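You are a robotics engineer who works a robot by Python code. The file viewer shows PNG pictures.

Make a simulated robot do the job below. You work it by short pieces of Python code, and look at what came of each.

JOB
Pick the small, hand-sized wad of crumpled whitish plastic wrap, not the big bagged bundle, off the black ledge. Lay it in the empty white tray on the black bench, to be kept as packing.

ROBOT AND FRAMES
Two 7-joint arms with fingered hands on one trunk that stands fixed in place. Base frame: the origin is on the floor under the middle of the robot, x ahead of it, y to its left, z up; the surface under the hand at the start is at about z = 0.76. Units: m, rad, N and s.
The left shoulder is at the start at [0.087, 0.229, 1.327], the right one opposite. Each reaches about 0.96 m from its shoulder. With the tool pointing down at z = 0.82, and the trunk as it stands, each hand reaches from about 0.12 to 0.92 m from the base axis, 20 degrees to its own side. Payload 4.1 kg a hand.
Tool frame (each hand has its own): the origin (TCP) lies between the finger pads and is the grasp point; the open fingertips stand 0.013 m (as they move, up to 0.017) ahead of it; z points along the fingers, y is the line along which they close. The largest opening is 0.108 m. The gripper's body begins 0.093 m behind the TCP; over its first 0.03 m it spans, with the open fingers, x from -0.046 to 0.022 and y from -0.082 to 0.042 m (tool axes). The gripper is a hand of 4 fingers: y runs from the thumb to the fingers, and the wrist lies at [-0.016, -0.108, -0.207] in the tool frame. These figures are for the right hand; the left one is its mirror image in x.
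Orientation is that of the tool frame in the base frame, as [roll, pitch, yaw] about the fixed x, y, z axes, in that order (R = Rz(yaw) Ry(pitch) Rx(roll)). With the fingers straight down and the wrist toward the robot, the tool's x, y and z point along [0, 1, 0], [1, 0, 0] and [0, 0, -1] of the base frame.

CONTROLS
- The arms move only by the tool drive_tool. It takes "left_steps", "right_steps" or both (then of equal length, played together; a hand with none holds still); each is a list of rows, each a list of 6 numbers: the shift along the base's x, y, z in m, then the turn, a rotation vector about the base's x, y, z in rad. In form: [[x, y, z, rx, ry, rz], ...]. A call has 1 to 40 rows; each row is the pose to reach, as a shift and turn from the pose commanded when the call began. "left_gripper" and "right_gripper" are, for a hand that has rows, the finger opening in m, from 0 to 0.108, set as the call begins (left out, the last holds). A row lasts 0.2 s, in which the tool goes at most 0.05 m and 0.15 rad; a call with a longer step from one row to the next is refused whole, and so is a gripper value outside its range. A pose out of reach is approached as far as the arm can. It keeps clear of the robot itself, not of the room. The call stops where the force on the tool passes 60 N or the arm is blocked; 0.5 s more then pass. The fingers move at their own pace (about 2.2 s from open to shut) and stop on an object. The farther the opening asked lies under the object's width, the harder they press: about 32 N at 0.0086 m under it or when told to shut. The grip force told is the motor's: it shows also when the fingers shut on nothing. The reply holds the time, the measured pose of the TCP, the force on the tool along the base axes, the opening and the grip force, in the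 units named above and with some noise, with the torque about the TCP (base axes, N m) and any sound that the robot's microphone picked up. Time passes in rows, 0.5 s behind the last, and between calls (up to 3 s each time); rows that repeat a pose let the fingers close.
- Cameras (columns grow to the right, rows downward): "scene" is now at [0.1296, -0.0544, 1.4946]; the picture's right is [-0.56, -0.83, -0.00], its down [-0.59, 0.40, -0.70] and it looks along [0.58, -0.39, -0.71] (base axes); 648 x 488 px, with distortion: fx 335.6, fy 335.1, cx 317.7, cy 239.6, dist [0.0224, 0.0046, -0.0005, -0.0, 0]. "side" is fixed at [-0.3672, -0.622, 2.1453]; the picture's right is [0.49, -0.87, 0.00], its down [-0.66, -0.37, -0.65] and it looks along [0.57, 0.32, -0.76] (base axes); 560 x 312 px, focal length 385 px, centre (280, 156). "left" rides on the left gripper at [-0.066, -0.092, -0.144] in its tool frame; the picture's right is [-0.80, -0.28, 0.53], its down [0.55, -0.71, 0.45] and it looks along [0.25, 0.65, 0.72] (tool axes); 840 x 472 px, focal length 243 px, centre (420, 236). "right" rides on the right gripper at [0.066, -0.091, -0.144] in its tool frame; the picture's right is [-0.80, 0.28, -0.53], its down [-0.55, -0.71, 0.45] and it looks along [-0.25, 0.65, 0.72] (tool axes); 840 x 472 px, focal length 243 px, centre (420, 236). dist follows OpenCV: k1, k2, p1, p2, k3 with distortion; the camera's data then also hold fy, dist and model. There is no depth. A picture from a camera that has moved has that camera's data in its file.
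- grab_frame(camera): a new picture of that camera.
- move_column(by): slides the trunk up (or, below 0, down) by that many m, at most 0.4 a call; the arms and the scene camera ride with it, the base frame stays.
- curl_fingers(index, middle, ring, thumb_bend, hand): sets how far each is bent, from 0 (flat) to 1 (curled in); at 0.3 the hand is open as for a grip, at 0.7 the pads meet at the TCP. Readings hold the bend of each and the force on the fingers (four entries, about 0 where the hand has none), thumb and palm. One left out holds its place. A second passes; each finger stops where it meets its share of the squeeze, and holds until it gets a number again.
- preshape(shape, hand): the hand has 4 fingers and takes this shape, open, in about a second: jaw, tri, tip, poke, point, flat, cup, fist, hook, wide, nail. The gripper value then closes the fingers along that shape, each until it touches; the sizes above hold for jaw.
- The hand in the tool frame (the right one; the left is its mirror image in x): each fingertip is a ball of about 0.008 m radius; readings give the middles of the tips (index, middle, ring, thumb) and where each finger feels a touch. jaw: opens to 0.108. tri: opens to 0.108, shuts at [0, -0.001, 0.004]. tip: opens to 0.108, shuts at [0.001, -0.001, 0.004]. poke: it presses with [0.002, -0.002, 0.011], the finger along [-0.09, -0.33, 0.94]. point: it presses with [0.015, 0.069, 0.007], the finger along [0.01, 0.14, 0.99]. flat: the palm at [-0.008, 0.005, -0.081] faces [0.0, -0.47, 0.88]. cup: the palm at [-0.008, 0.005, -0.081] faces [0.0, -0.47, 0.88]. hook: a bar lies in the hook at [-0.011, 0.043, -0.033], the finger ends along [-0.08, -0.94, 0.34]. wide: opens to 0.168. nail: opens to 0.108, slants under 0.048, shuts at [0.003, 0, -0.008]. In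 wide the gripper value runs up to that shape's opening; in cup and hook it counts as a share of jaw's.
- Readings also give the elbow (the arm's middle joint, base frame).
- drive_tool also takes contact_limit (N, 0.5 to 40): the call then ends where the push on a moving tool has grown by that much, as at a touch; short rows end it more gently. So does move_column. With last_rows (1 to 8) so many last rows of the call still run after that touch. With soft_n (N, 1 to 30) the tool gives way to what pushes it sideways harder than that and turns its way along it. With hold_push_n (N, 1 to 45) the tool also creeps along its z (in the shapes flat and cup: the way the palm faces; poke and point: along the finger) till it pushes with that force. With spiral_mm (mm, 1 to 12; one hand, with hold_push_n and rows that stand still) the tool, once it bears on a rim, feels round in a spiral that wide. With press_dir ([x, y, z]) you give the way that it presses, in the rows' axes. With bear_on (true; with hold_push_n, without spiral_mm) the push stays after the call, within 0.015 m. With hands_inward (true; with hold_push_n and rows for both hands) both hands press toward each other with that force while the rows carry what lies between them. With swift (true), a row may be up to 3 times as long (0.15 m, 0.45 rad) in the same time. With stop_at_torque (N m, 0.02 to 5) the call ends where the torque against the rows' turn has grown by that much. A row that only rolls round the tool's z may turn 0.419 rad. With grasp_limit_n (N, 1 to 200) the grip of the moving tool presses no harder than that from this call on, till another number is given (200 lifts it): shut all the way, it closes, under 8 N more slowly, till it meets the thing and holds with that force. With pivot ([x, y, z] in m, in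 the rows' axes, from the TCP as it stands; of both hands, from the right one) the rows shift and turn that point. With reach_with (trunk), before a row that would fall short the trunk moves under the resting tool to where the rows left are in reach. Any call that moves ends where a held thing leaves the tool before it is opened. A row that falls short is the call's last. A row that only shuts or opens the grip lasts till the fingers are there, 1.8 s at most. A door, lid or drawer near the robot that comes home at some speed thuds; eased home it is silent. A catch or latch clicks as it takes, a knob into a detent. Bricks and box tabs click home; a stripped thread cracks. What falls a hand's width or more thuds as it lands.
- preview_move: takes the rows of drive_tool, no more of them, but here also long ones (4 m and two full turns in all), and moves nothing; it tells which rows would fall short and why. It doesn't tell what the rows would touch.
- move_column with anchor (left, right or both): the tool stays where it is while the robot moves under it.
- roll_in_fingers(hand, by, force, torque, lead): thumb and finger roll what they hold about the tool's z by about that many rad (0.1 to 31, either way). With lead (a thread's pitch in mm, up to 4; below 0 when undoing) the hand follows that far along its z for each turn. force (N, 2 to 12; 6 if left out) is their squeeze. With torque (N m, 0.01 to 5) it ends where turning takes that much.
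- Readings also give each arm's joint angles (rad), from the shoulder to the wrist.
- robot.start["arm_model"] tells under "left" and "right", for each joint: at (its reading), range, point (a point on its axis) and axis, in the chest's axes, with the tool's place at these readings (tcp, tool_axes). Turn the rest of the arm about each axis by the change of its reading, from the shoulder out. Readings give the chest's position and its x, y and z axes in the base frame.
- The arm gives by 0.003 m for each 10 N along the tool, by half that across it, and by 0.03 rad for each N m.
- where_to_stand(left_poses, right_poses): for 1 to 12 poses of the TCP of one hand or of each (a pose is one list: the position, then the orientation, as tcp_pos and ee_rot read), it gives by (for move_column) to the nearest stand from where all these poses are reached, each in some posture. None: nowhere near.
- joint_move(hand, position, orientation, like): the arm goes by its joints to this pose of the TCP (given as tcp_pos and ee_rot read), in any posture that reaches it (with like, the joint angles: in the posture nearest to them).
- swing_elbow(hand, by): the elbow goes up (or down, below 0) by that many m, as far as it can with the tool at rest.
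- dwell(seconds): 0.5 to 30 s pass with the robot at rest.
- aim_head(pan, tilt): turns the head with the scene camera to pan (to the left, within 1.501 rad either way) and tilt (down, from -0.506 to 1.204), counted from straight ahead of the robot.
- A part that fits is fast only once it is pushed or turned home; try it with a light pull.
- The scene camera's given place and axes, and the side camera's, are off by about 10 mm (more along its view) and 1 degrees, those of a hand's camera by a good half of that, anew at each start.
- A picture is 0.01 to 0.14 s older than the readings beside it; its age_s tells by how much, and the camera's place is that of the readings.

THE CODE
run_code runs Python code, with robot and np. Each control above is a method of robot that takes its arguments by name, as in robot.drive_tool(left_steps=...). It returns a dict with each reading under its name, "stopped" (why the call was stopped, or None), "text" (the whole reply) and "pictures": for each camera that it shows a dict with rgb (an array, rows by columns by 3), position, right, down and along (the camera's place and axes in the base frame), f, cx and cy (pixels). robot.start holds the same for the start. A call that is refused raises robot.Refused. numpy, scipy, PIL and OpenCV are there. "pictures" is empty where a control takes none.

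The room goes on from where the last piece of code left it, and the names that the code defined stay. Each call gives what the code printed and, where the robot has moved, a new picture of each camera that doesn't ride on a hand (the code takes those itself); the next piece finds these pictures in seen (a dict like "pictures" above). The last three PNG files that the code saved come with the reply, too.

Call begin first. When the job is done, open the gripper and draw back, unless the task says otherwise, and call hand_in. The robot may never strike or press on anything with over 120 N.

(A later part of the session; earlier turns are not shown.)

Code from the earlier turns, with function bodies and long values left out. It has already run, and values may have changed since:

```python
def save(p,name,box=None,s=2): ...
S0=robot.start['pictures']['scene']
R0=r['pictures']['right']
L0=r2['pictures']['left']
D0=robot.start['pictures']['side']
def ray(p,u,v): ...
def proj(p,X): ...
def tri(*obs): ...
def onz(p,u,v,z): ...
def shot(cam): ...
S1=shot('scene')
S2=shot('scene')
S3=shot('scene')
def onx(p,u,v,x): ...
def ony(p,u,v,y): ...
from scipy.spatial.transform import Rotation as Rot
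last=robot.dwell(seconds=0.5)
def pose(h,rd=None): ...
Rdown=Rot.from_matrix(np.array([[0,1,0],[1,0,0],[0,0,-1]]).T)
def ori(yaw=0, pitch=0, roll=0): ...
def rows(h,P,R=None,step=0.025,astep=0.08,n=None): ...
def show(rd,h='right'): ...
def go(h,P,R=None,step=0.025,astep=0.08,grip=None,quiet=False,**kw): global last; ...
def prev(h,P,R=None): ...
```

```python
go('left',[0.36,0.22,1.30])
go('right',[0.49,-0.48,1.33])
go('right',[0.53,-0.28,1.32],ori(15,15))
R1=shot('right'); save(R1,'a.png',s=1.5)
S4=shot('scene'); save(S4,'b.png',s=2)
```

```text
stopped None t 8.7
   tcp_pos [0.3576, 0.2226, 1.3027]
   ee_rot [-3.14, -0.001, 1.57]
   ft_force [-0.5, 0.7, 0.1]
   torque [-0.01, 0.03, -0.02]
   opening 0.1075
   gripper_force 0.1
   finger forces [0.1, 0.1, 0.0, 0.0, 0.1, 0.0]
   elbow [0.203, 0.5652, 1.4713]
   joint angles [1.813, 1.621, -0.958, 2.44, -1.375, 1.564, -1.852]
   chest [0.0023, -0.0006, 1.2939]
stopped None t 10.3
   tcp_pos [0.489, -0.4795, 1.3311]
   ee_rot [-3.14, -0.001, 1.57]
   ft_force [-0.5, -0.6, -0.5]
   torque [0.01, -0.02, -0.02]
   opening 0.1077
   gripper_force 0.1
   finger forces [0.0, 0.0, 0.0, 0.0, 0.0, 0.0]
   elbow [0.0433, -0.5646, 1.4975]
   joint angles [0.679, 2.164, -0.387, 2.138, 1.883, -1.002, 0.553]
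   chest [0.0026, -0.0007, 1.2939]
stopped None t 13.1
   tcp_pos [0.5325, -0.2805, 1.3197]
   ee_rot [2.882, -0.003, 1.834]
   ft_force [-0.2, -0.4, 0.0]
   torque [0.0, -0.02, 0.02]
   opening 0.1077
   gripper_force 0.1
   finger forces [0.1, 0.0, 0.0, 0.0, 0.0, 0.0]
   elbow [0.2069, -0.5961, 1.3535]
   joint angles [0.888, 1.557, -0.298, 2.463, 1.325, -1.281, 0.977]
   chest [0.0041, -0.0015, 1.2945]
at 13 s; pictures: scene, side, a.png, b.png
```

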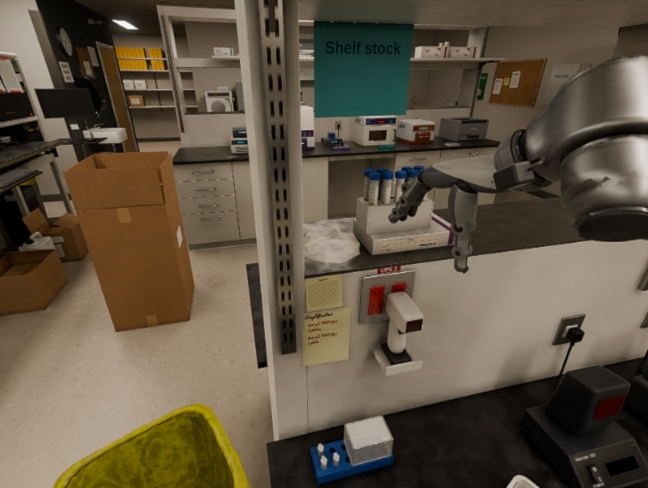

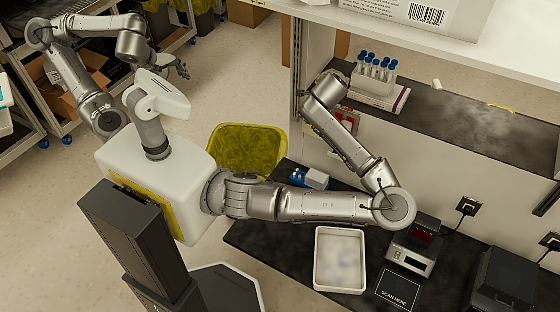

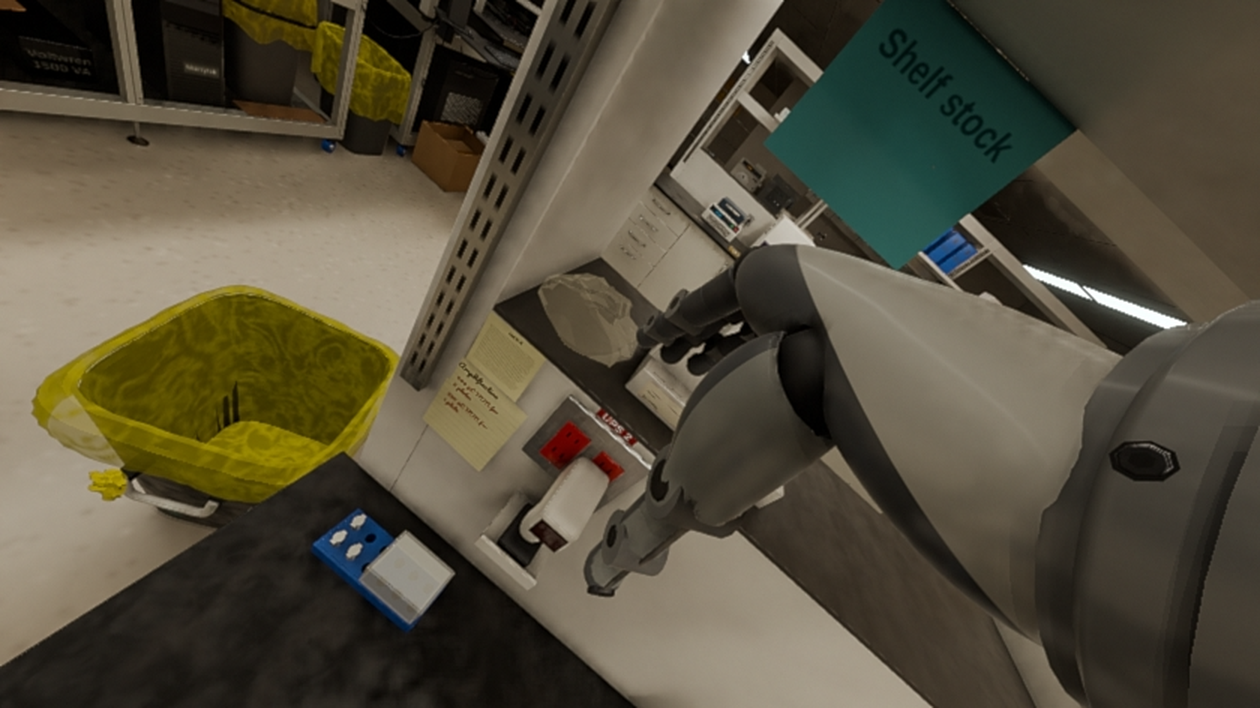

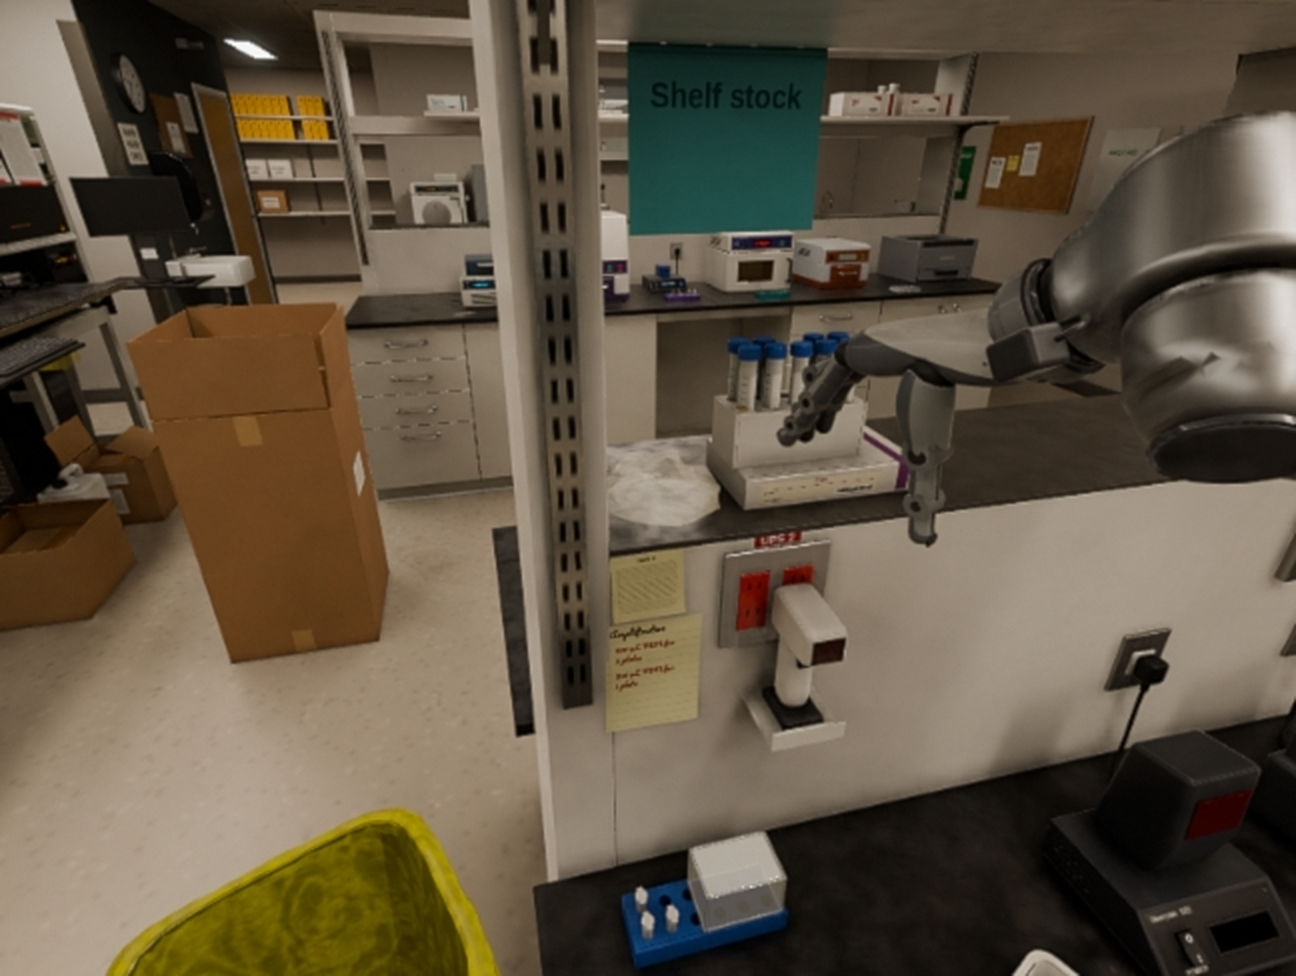

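```python
print('scanner window',tri((S4,826/2,651/2),(R1,548/1.5,537/1.5),(S0,597/2,367/2),(L0,870/1.5,246/1.5)))
print('upright bottom right front',tri((S4,593/2,706/2),(R1,415/1.5,390/1.5),(R0,250/1.5,237/1.5)))
print('ledge front left',tri((S4,610/2,555/2),(R1,494/1.5,307/1.5),(R0,140+130/4,335/4),(D0,200+372/3.5,322/3.5)))
print('ledge back left',tri((R1,600/1.5,257/1.5),(R0,140+588/4,184/4),(D0,200+469/3.5,199/3.5)))
print('sign BL',tri((S4,631/2,234/2),(R1,765/1.5,143/1.5)),'BR',tri((S4,813/2,229/2),(R1,895/1.5,268/1.5)))
prev('right',[0.53,-0.33,1.25],ori(15,35))
```

```text
scanner window (array([ 0.5849, -0.3197,  1.1132]), [0.0028, 0.0019, 0.002, 0.0037])
upright bottom right front (array([ 0.6495, -0.1079,  1.0398]), [0.0022, 0.0015, 0.0006])
ledge front left (array([ 0.6703, -0.1363,  1.1972]), [0.0032, 0.0047, 0.0062, 0.0131])
ledge back left (array([ 0.9102, -0.1412,  1.2081]), [0.0081, 0.0049, 0.0128])
sign BL (array([ 0.8979, -0.212 ,  1.4526]), [0.0035, 0.0035]) BR (array([ 0.8746, -0.4133,  1.4528]), [0.0019, 0.0019])
every row is in reach
right fingertips at the last pose, as now bent (base frame): [[0.576, -0.307, 1.281], [0.582, -0.326, 1.282], [0.584, -0.343, 1.285], [0.483, -0.349, 1.213]]
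at 13 s; pictures: scene, side
```

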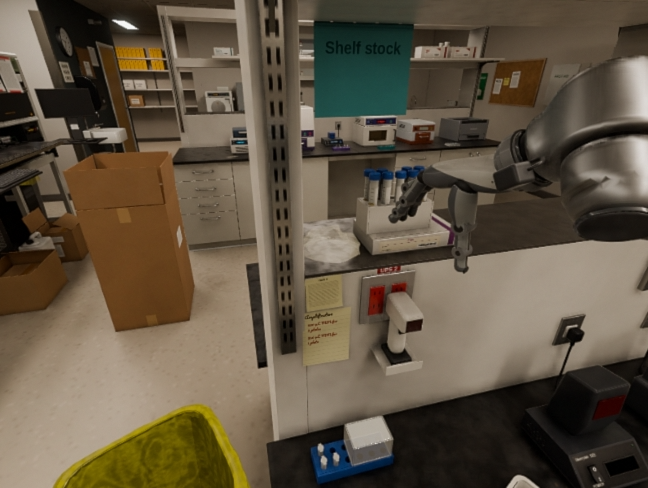

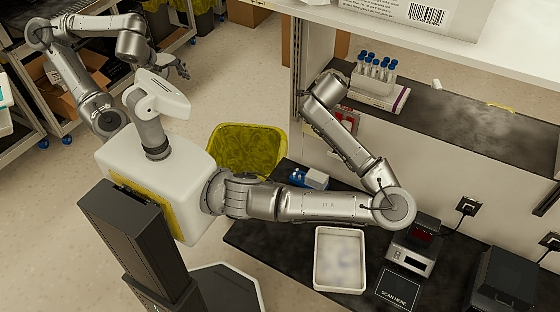

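```python
def crop(p,X,name,half=70,s=7):
    u,v=proj(p,X); u0,v0=int(u-half),int(v-half)
    save(p,name,(u0,v0,u0+2*half,v0+2*half),s); print(name,'origin',u0,v0,'scale',s); return u0,v0
go('right',[0.57,-0.28,1.225],ori(5,38))
robot.dwell(seconds=0.5)
R2=shot('right'); crop(R2,[0.75,-0.2,1.22],'a.png')
go('right',[0.60,-0.26,1.32],ori(15,15))
robot.dwell(seconds=0.5)
R3=shot('right'); crop(R3,[0.75,-0.2,1.22],'b.png')
crop(S4,[0.75,-0.2,1.22],'c.png',50,10)
```

```text
stopped None t 14.5
   tcp_pos [0.5394, -0.2807, 1.3002]
   ee_rot [2.801, 0.006, 1.803]
   ft_force [0.9, -0.2, 0.2]
   torque [0.01, 0.0, -0.01]
   opening 0.1077
   gripper_force 0.0
   finger forces [0.1, 0.0, 0.0, 0.0, 0.1, 0.0]
   elbow [0.2279, -0.5954, 1.2888]
   joint angles [0.726, 1.389, -0.161, 2.512, 1.127, -1.398, 0.988]
   chest [0.0038, -0.0002, 1.2907]
a.png origin 317 140 scale 7
stopped None t 16.2
   tcp_pos [0.5984, -0.26, 1.3209]
   ee_rot [2.881, 0.006, 1.827]
   ft_force [0.3, 0.0, 0.0]
   torque [0.0, -0.01, 0.02]
   opening 0.1077
   gripper_force 0.1
   finger forces [0.1, 0.0, 0.1, 0.1, 0.1, 0.0]
   elbow [0.2995, -0.5582, 1.3017]
   joint angles [1.012, 1.257, -0.379, 2.292, 1.175, -1.485, 0.892]
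   chest [0.0036, -0.0, 1.2907]
b.png origin 313 162 scale 7
c.png origin 278 193 scale 10
at 17 s; pictures: scene, side, a.png, b.png, c.png
```

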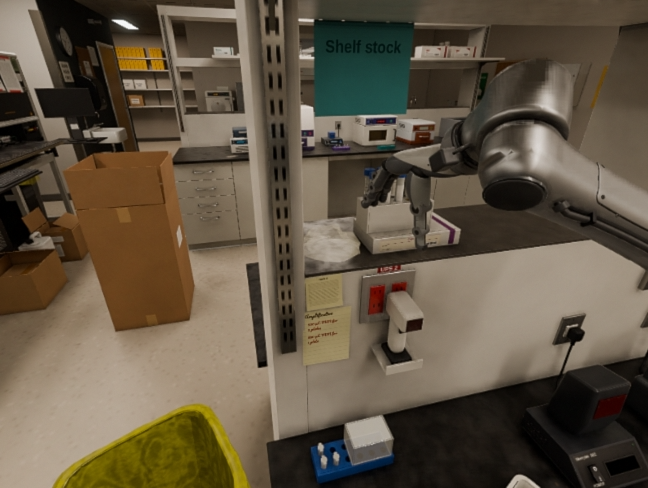

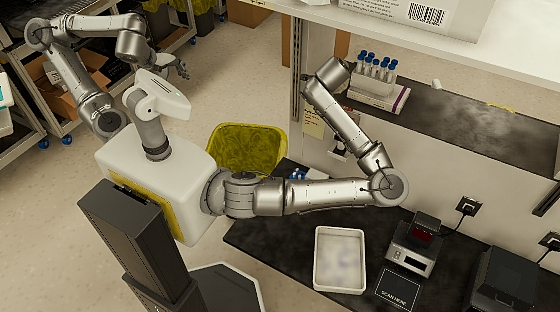

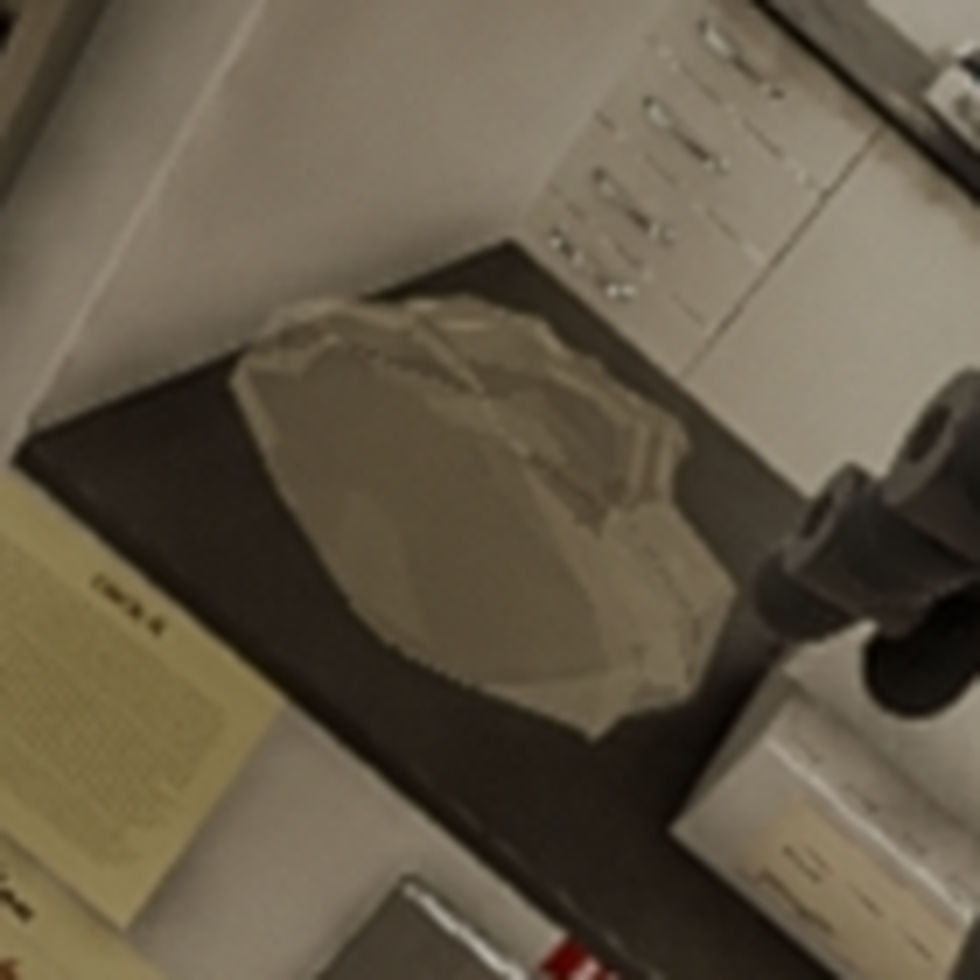

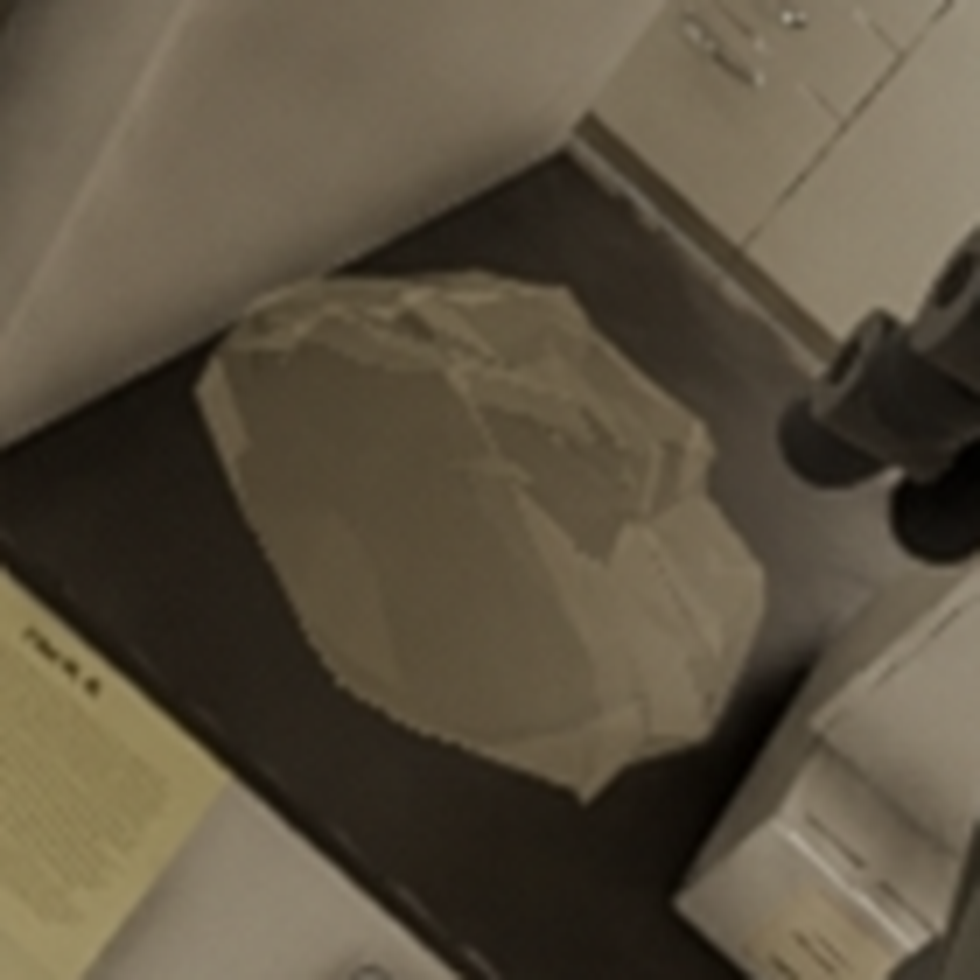

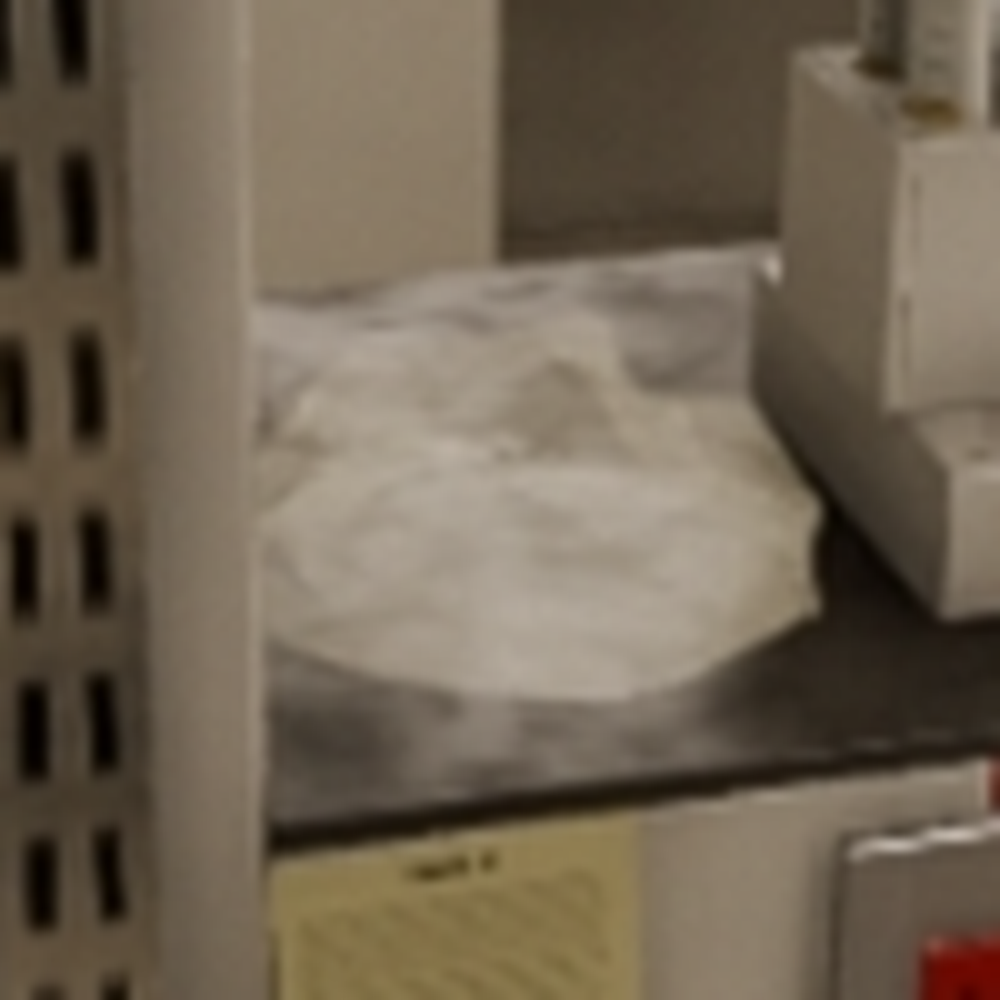

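```python
def c0(u,v): return (R0,140+u/4-.5,v/4-.5)
def c2(u,v): return (R2,317+u/7-.5,140+v/7-.5)
def c3(u,v): return (R3,313+u/7-.5,162+v/7-.5)
def c4(u,v): return (S4,278+u/10-.5,193+v/10-.5)
V={'A':[c0(280,290),c2(230,378),c3(195,390)],
'B':[c0(548,503),c2(593,742),c3(585,805)],
'C':[c0(620,480),c2(690,700),c3(708,738)],
'D':[c0(665,390),c2(738,590),c3(765,575)],
'E':[c0(600,305),c2(685,430),c3(705,425)],
'F':[c0(520,235),c2(545,320),c3(568,290)],
'G':[c0(450,222),c2(470,295),c3(478,268)],
'H':[c0(300,240),c2(262,330),c3(232,325)],
'I':[c0(537,377),c2(602,530),c3(607,562)],
'J':[c0(380,430),c2(350,608),c3(335,680)],
'box':[c0(608,556),c2(670,830),c3(675,905)],
'ledgeBL':[c0(588,184),c2(512,238),c3(565,148)],
'ledgeFL':[c0(130,335),c2(25,440)]}
for k,o in V.items():
    X,e=tri(*o); print(k,X,e, 'in S4 crop',((proj(S4,X)+.5-[278,193])*10).round())
print('B',tri(c2(593,742),c3(585,805),c4(820,608)))
print('E',tri(c2(685,430),c3(705,425),c4(600,320)))
print('box',tri(c2(670,830),c3(675,905),c4(943,617)))
save(R3,'a.png',s=1.5)
```

```text
A [ 0.7155 -0.1442  1.2158] [0.0008, 0.0013, 0.0006] in S4 crop [278. 633.]
B [ 0.7099 -0.2543  1.2099] [0.0003, 0.0008, 0.0006] in S4 crop [821. 607.]
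C [ 0.7388 -0.2654  1.2179] [0.0014, 0.0008, 0.0011] in S4 crop [824. 503.]
D [ 0.7838 -0.2545  1.2293] [0.0032, 0.0037, 0.001] in S4 crop [706. 372.]
E [ 0.7823 -0.2214  1.249 ] [0.0006, 0.001, 0.0008] in S4 crop [564. 306.]
F [ 0.7982 -0.1763  1.2407] [0.0004, 0.0009, 0.0005] in S4 crop [340. 334.]
G [ 0.7778 -0.1616  1.2408] [0.0011, 0.0009, 0.0003] in S4 crop [293. 378.]
H [ 0.7329 -0.1378  1.222 ] [0.0026, 0.0006, 0.0019] in S4 crop [227. 569.]
I [ 0.7405 -0.2252  1.2342] [0.001, 0.0017, 0.0007] in S4 crop [640. 450.]
J [ 0.6908 -0.2008  1.2087] [0.0008, 0.0033, 0.0031] in S4 crop [594. 691.]
box [ 0.7106 -0.2806  1.2049] [0.001, 0.0016, 0.0009] in S4 crop [941. 612.]
ledgeBL [ 0.9152 -0.1316  1.2067] [0.001, 0.0011, 0.0009] in S4 crop [ 54. 293.]
ledgeFL [ 0.6675 -0.1321  1.2037] [0.0008, 0.0008] in S4 crop [271. 823.]
B (array([ 0.7092, -0.254 ,  1.2103]), [0.0006, 0.0007, 0.0003])
E (array([ 0.7636, -0.2224,  1.2568]), [0.001, 0.0024, 0.0031])
box (array([ 0.7093, -0.2802,  1.2057]), [0.0013, 0.0011, 0.0011])
at 17 s; pictures: a.png
```

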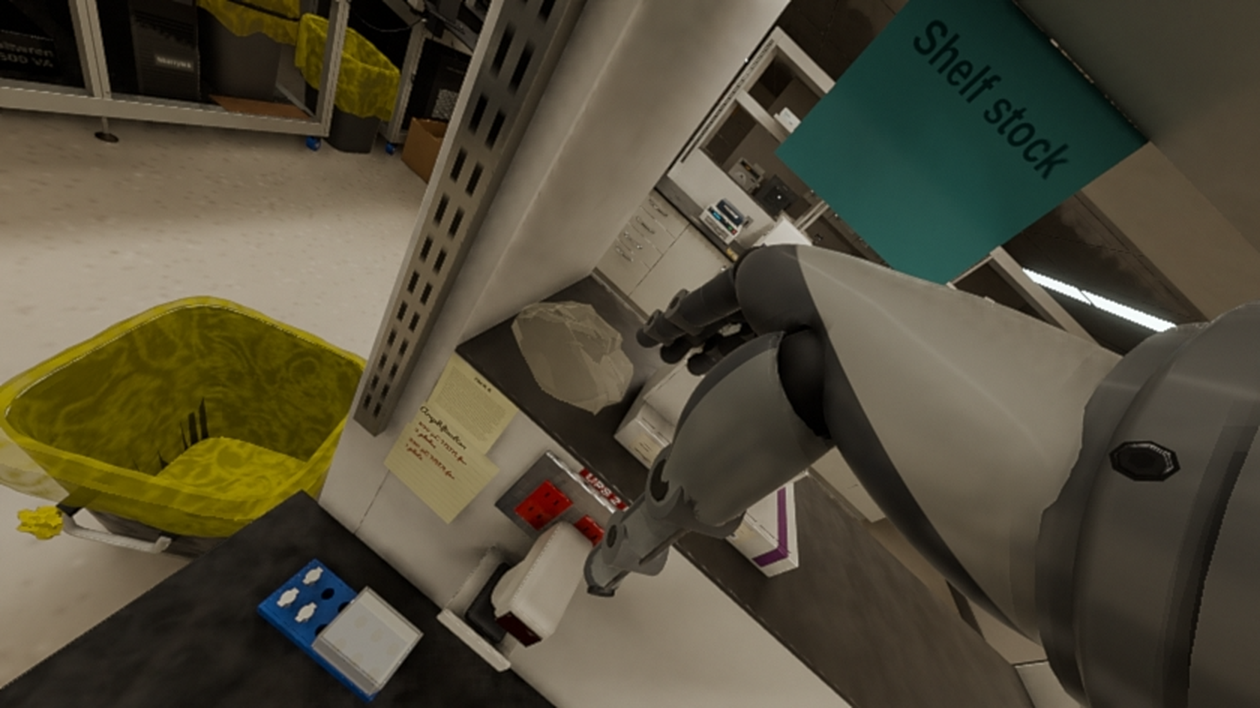

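```python
go('right',[0.59,-0.26,1.32],ori(22,6))
last=robot.preshape(shape='wide',hand='right')
print(last['right_opening'],last['right_fingertips'],last['right_bend'])
for g in (0.168,0.15,0.135,0.12,0.105):
    last=robot.drive_tool(right_steps=[[0]*6]*3,right_gripper=g)
    print(g,last['right_opening'],last['right_fingertips'],last['right_bend'])
last=robot.drive_tool(right_steps=[[0]*6]*4,right_gripper=0.15)
R4=shot('right'); save(R4,'a.png',s=1.5)
S5=shot('scene'); save(S5,'b.png',(250,60,648,320),3)
for P in ([0.75,-0.205,1.30],[0.75,-0.205,1.21]):
    prev('right',P,ori(22,6))
```

```text
stopped None t 18.5
   tcp_pos [0.5907, -0.2603, 1.32]
   ee_rot [3.037, -0.005, 1.95]
   ft_force [0.2, -0.3, -0.9]
   torque [-0.03, 0.02, 0.0]
   opening 0.1077
   gripper_force 0.0
   finger forces [0.0, 0.0, 0.0, 0.0, 0.0, 0.1]
   elbow [0.3101, -0.5491, 1.3135]
   joint angles [1.091, 1.248, -0.386, 2.189, 1.401, -1.543, 0.74]
   chest [0.004, 0.0001, 1.2907]
0.1657 [[0.0091, 0.0912, -0.0194], [-0.0101, 0.0895, -0.0164], [-0.0279, 0.0899, -0.0194], [-0.0105, -0.0899, -0.0162]] [0.12, 0.15, 0.12, 0.0]
0.168 0.1682 [[0.0091, 0.0912, -0.0194], [-0.0101, 0.0921, -0.0194], [-0.027, 0.0916, -0.0228], [-0.0105, -0.0899, -0.0162]] [0.12, 0.14, 0.1, 0.0]
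0.15 0.149 [[0.0086, 0.0821, -0.0095], [-0.0105, 0.0832, -0.0095], [-0.0283, 0.083, -0.014], [-0.0102, -0.0822, -0.0108]] [0.19, 0.19, 0.17, 0.0]
0.135 0.1349 [[0.0081, 0.073, -0.0052], [-0.0096, 0.0755, -0.0032], [-0.0271, 0.0757, -0.0078], [-0.0091, -0.0739, -0.0043]] [0.24, 0.24, 0.22, 0.0]
0.12 0.1188 [[0.0087, 0.0658, 0.0007], [-0.0102, 0.0659, 0.001], [-0.0279, 0.0691, -0.0041], [-0.0081, -0.0637, 0.0008]] [0.29, 0.28, 0.26, 0.37]
0.105 0.1087 [[0.0085, 0.0551, 0.0048], [-0.0104, 0.06, 0.0063], [-0.0266, 0.0601, 0.0005], [-0.0069, -0.0593, 0.0028]] [0.32, 0.31, 0.31, 0.31]
every row is in reach
right fingertips at the last pose, as now bent (base frame): [[0.821, -0.165, 1.318], [0.828, -0.183, 1.318], [0.835, -0.198, 1.322], [0.677, -0.245, 1.302]]
every row is in reach
right fingertips at the last pose, as now bent (base frame): [[0.821, -0.165, 1.228], [0.828, -0.183, 1.228], [0.835, -0.198, 1.232], [0.677, -0.245, 1.212]]
at 28 s; pictures: scene, side, a.png, b.png
```

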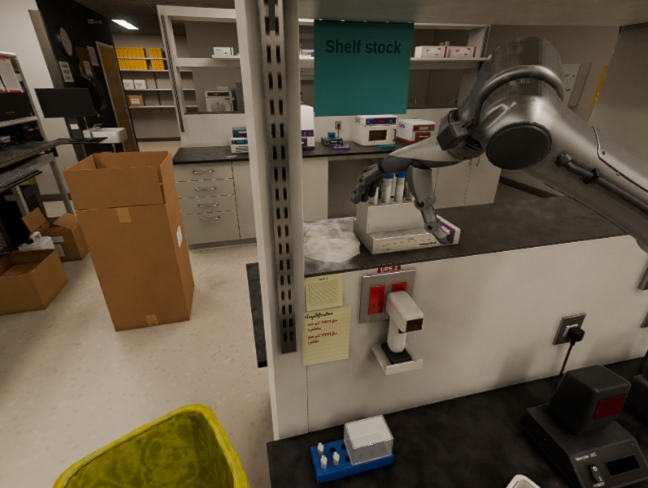

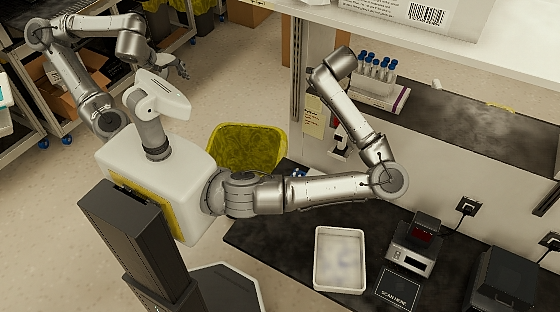

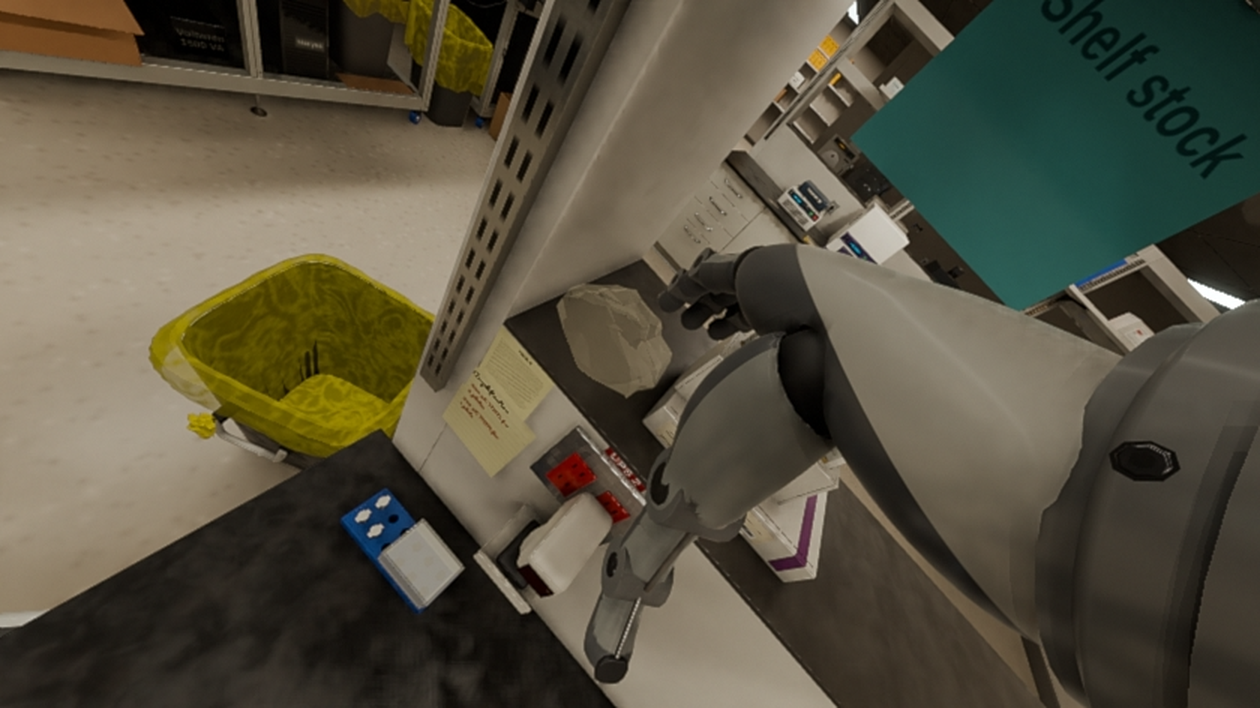

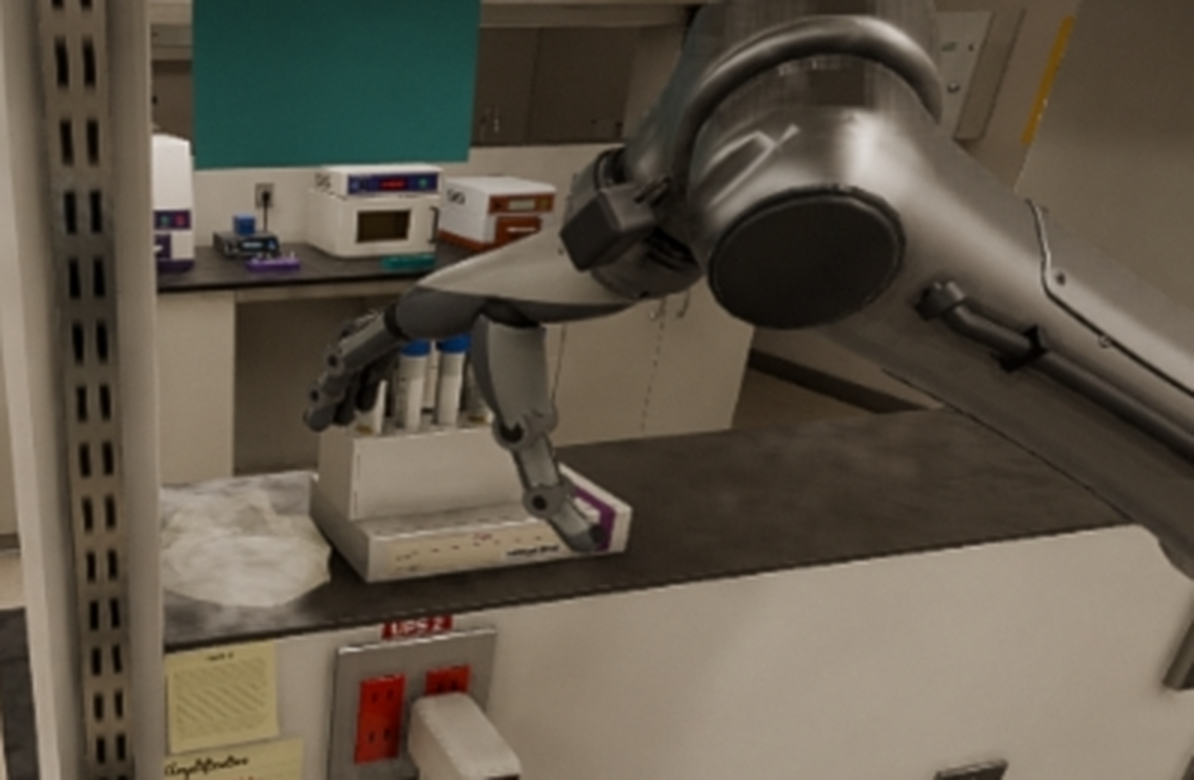

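```python
go('right',[0.66,-0.232,1.30],ori(22,6),contact_limit=5)
R5=shot('right'); crop(R5,[0.75,-0.2,1.22],'a.png',100,5)
S6=shot('scene'); save(S6,'b.png',(250,60,648,320),3)
```

```text
stopped None t 31.5
   tcp_pos [0.6601, -0.2295, 1.2998]
   ee_rot [3.034, -0.003, 1.959]
   ft_force [-0.5, 0.6, -0.1]
   torque [0.0, 0.01, -0.01]
   opening 0.1492
   gripper_force 0.1
   finger forces [0.0, 0.0, 0.0, 0.0, 0.0, 0.0]
   elbow [0.3587, -0.5128, 1.2999]
   joint angles [1.166, 1.089, -0.525, 2.014, 1.257, -1.513, 0.672]
   chest [0.0049, 0.0003, 1.293]
a.png origin 305 153 scale 5
at 32 s; pictures: scene, side, a.png, b.png
```

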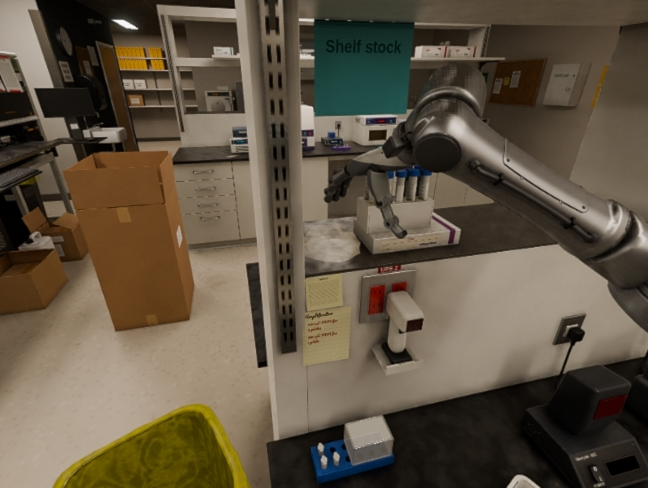

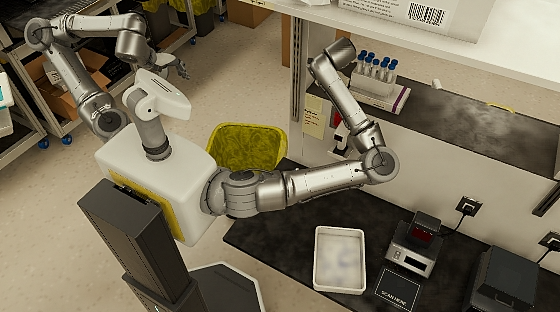

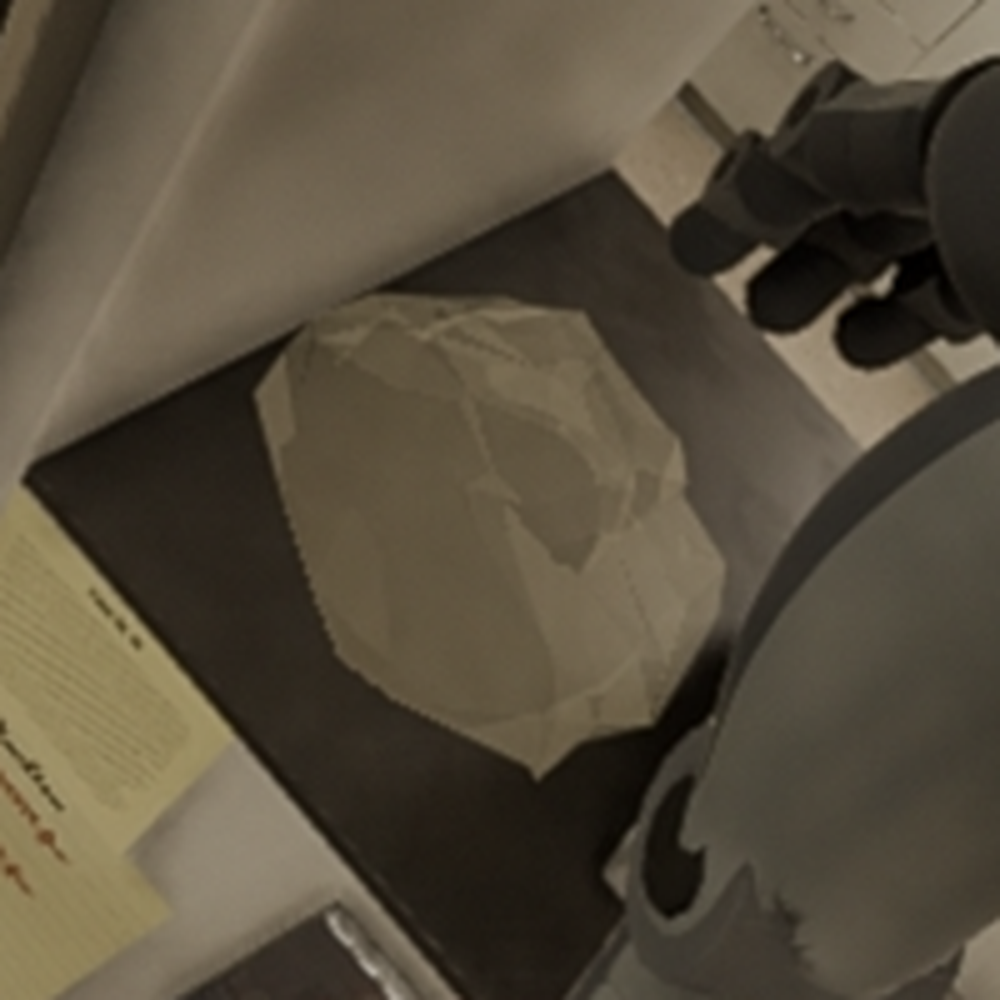

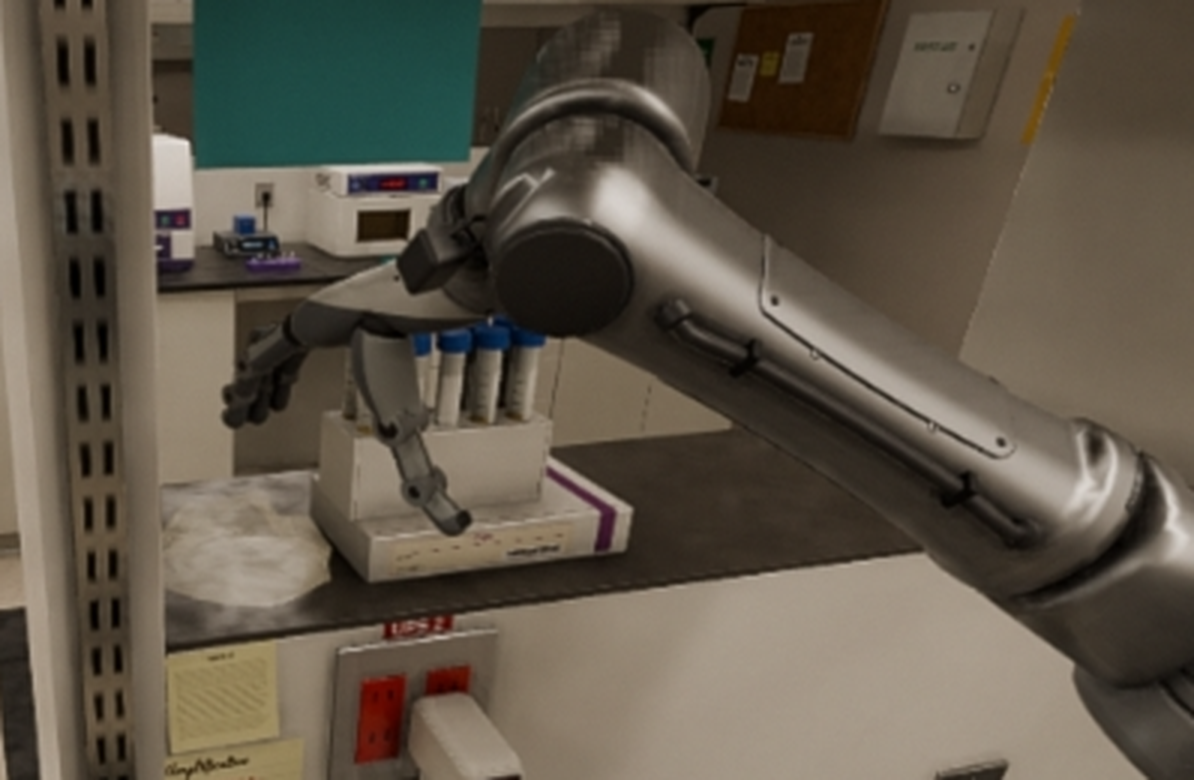

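```python
def tips(rd=None,h='right'):
    rd=rd or last
    p,R=pose(h,rd); return (p+R.apply(np.array(rd[h+'_fingertips']))).round(4)
print('tips in crop',[((proj(R5,t)+.5-[305,153])*5).round() for t in tips()])
go('right',[0.735,-0.203,1.30],ori(22,4),contact_limit=5)
R6=shot('right'); o6=crop(R6,[0.75,-0.2,1.22],'a.png',100,5)
S7=shot('scene'); save(S7,'b.png',(250,60,520,320),4)
save(shot('side'),'c.png',(270,10,430,160),6)
print(tips())
```

```text
tips in crop [array([694., 253.]), array([773., 315.]), array([850., 354.]), array([ 487., 1367.])]
stopped None t 35.2
   tcp_pos [0.7339, -0.2044, 1.299]
   ee_rot [3.067, 0.004, 1.953]
   ft_force [0.1, -0.6, -0.1]
   torque [0.0, 0.03, 0.0]
   opening 0.1492
   gripper_force 0.0
   finger forces [0.0, 0.0, 0.1, 0.0, 0.1, 0.0]
   elbow [0.4049, -0.455, 1.3068]
   joint angles [1.297, 0.929, -0.637, 1.723, 1.192, -1.503, 0.56]
   chest [0.0054, 0.0007, 1.293]
a.png origin 281 201 scale 5
[[ 0.8069 -0.165   1.3153]
 [ 0.8126 -0.1832  1.316 ]
 [ 0.8199 -0.1983  1.3189]
 [ 0.6621 -0.2441  1.304 ]]
at 35 s; pictures: scene, side, a.png, b.png, c.png
```

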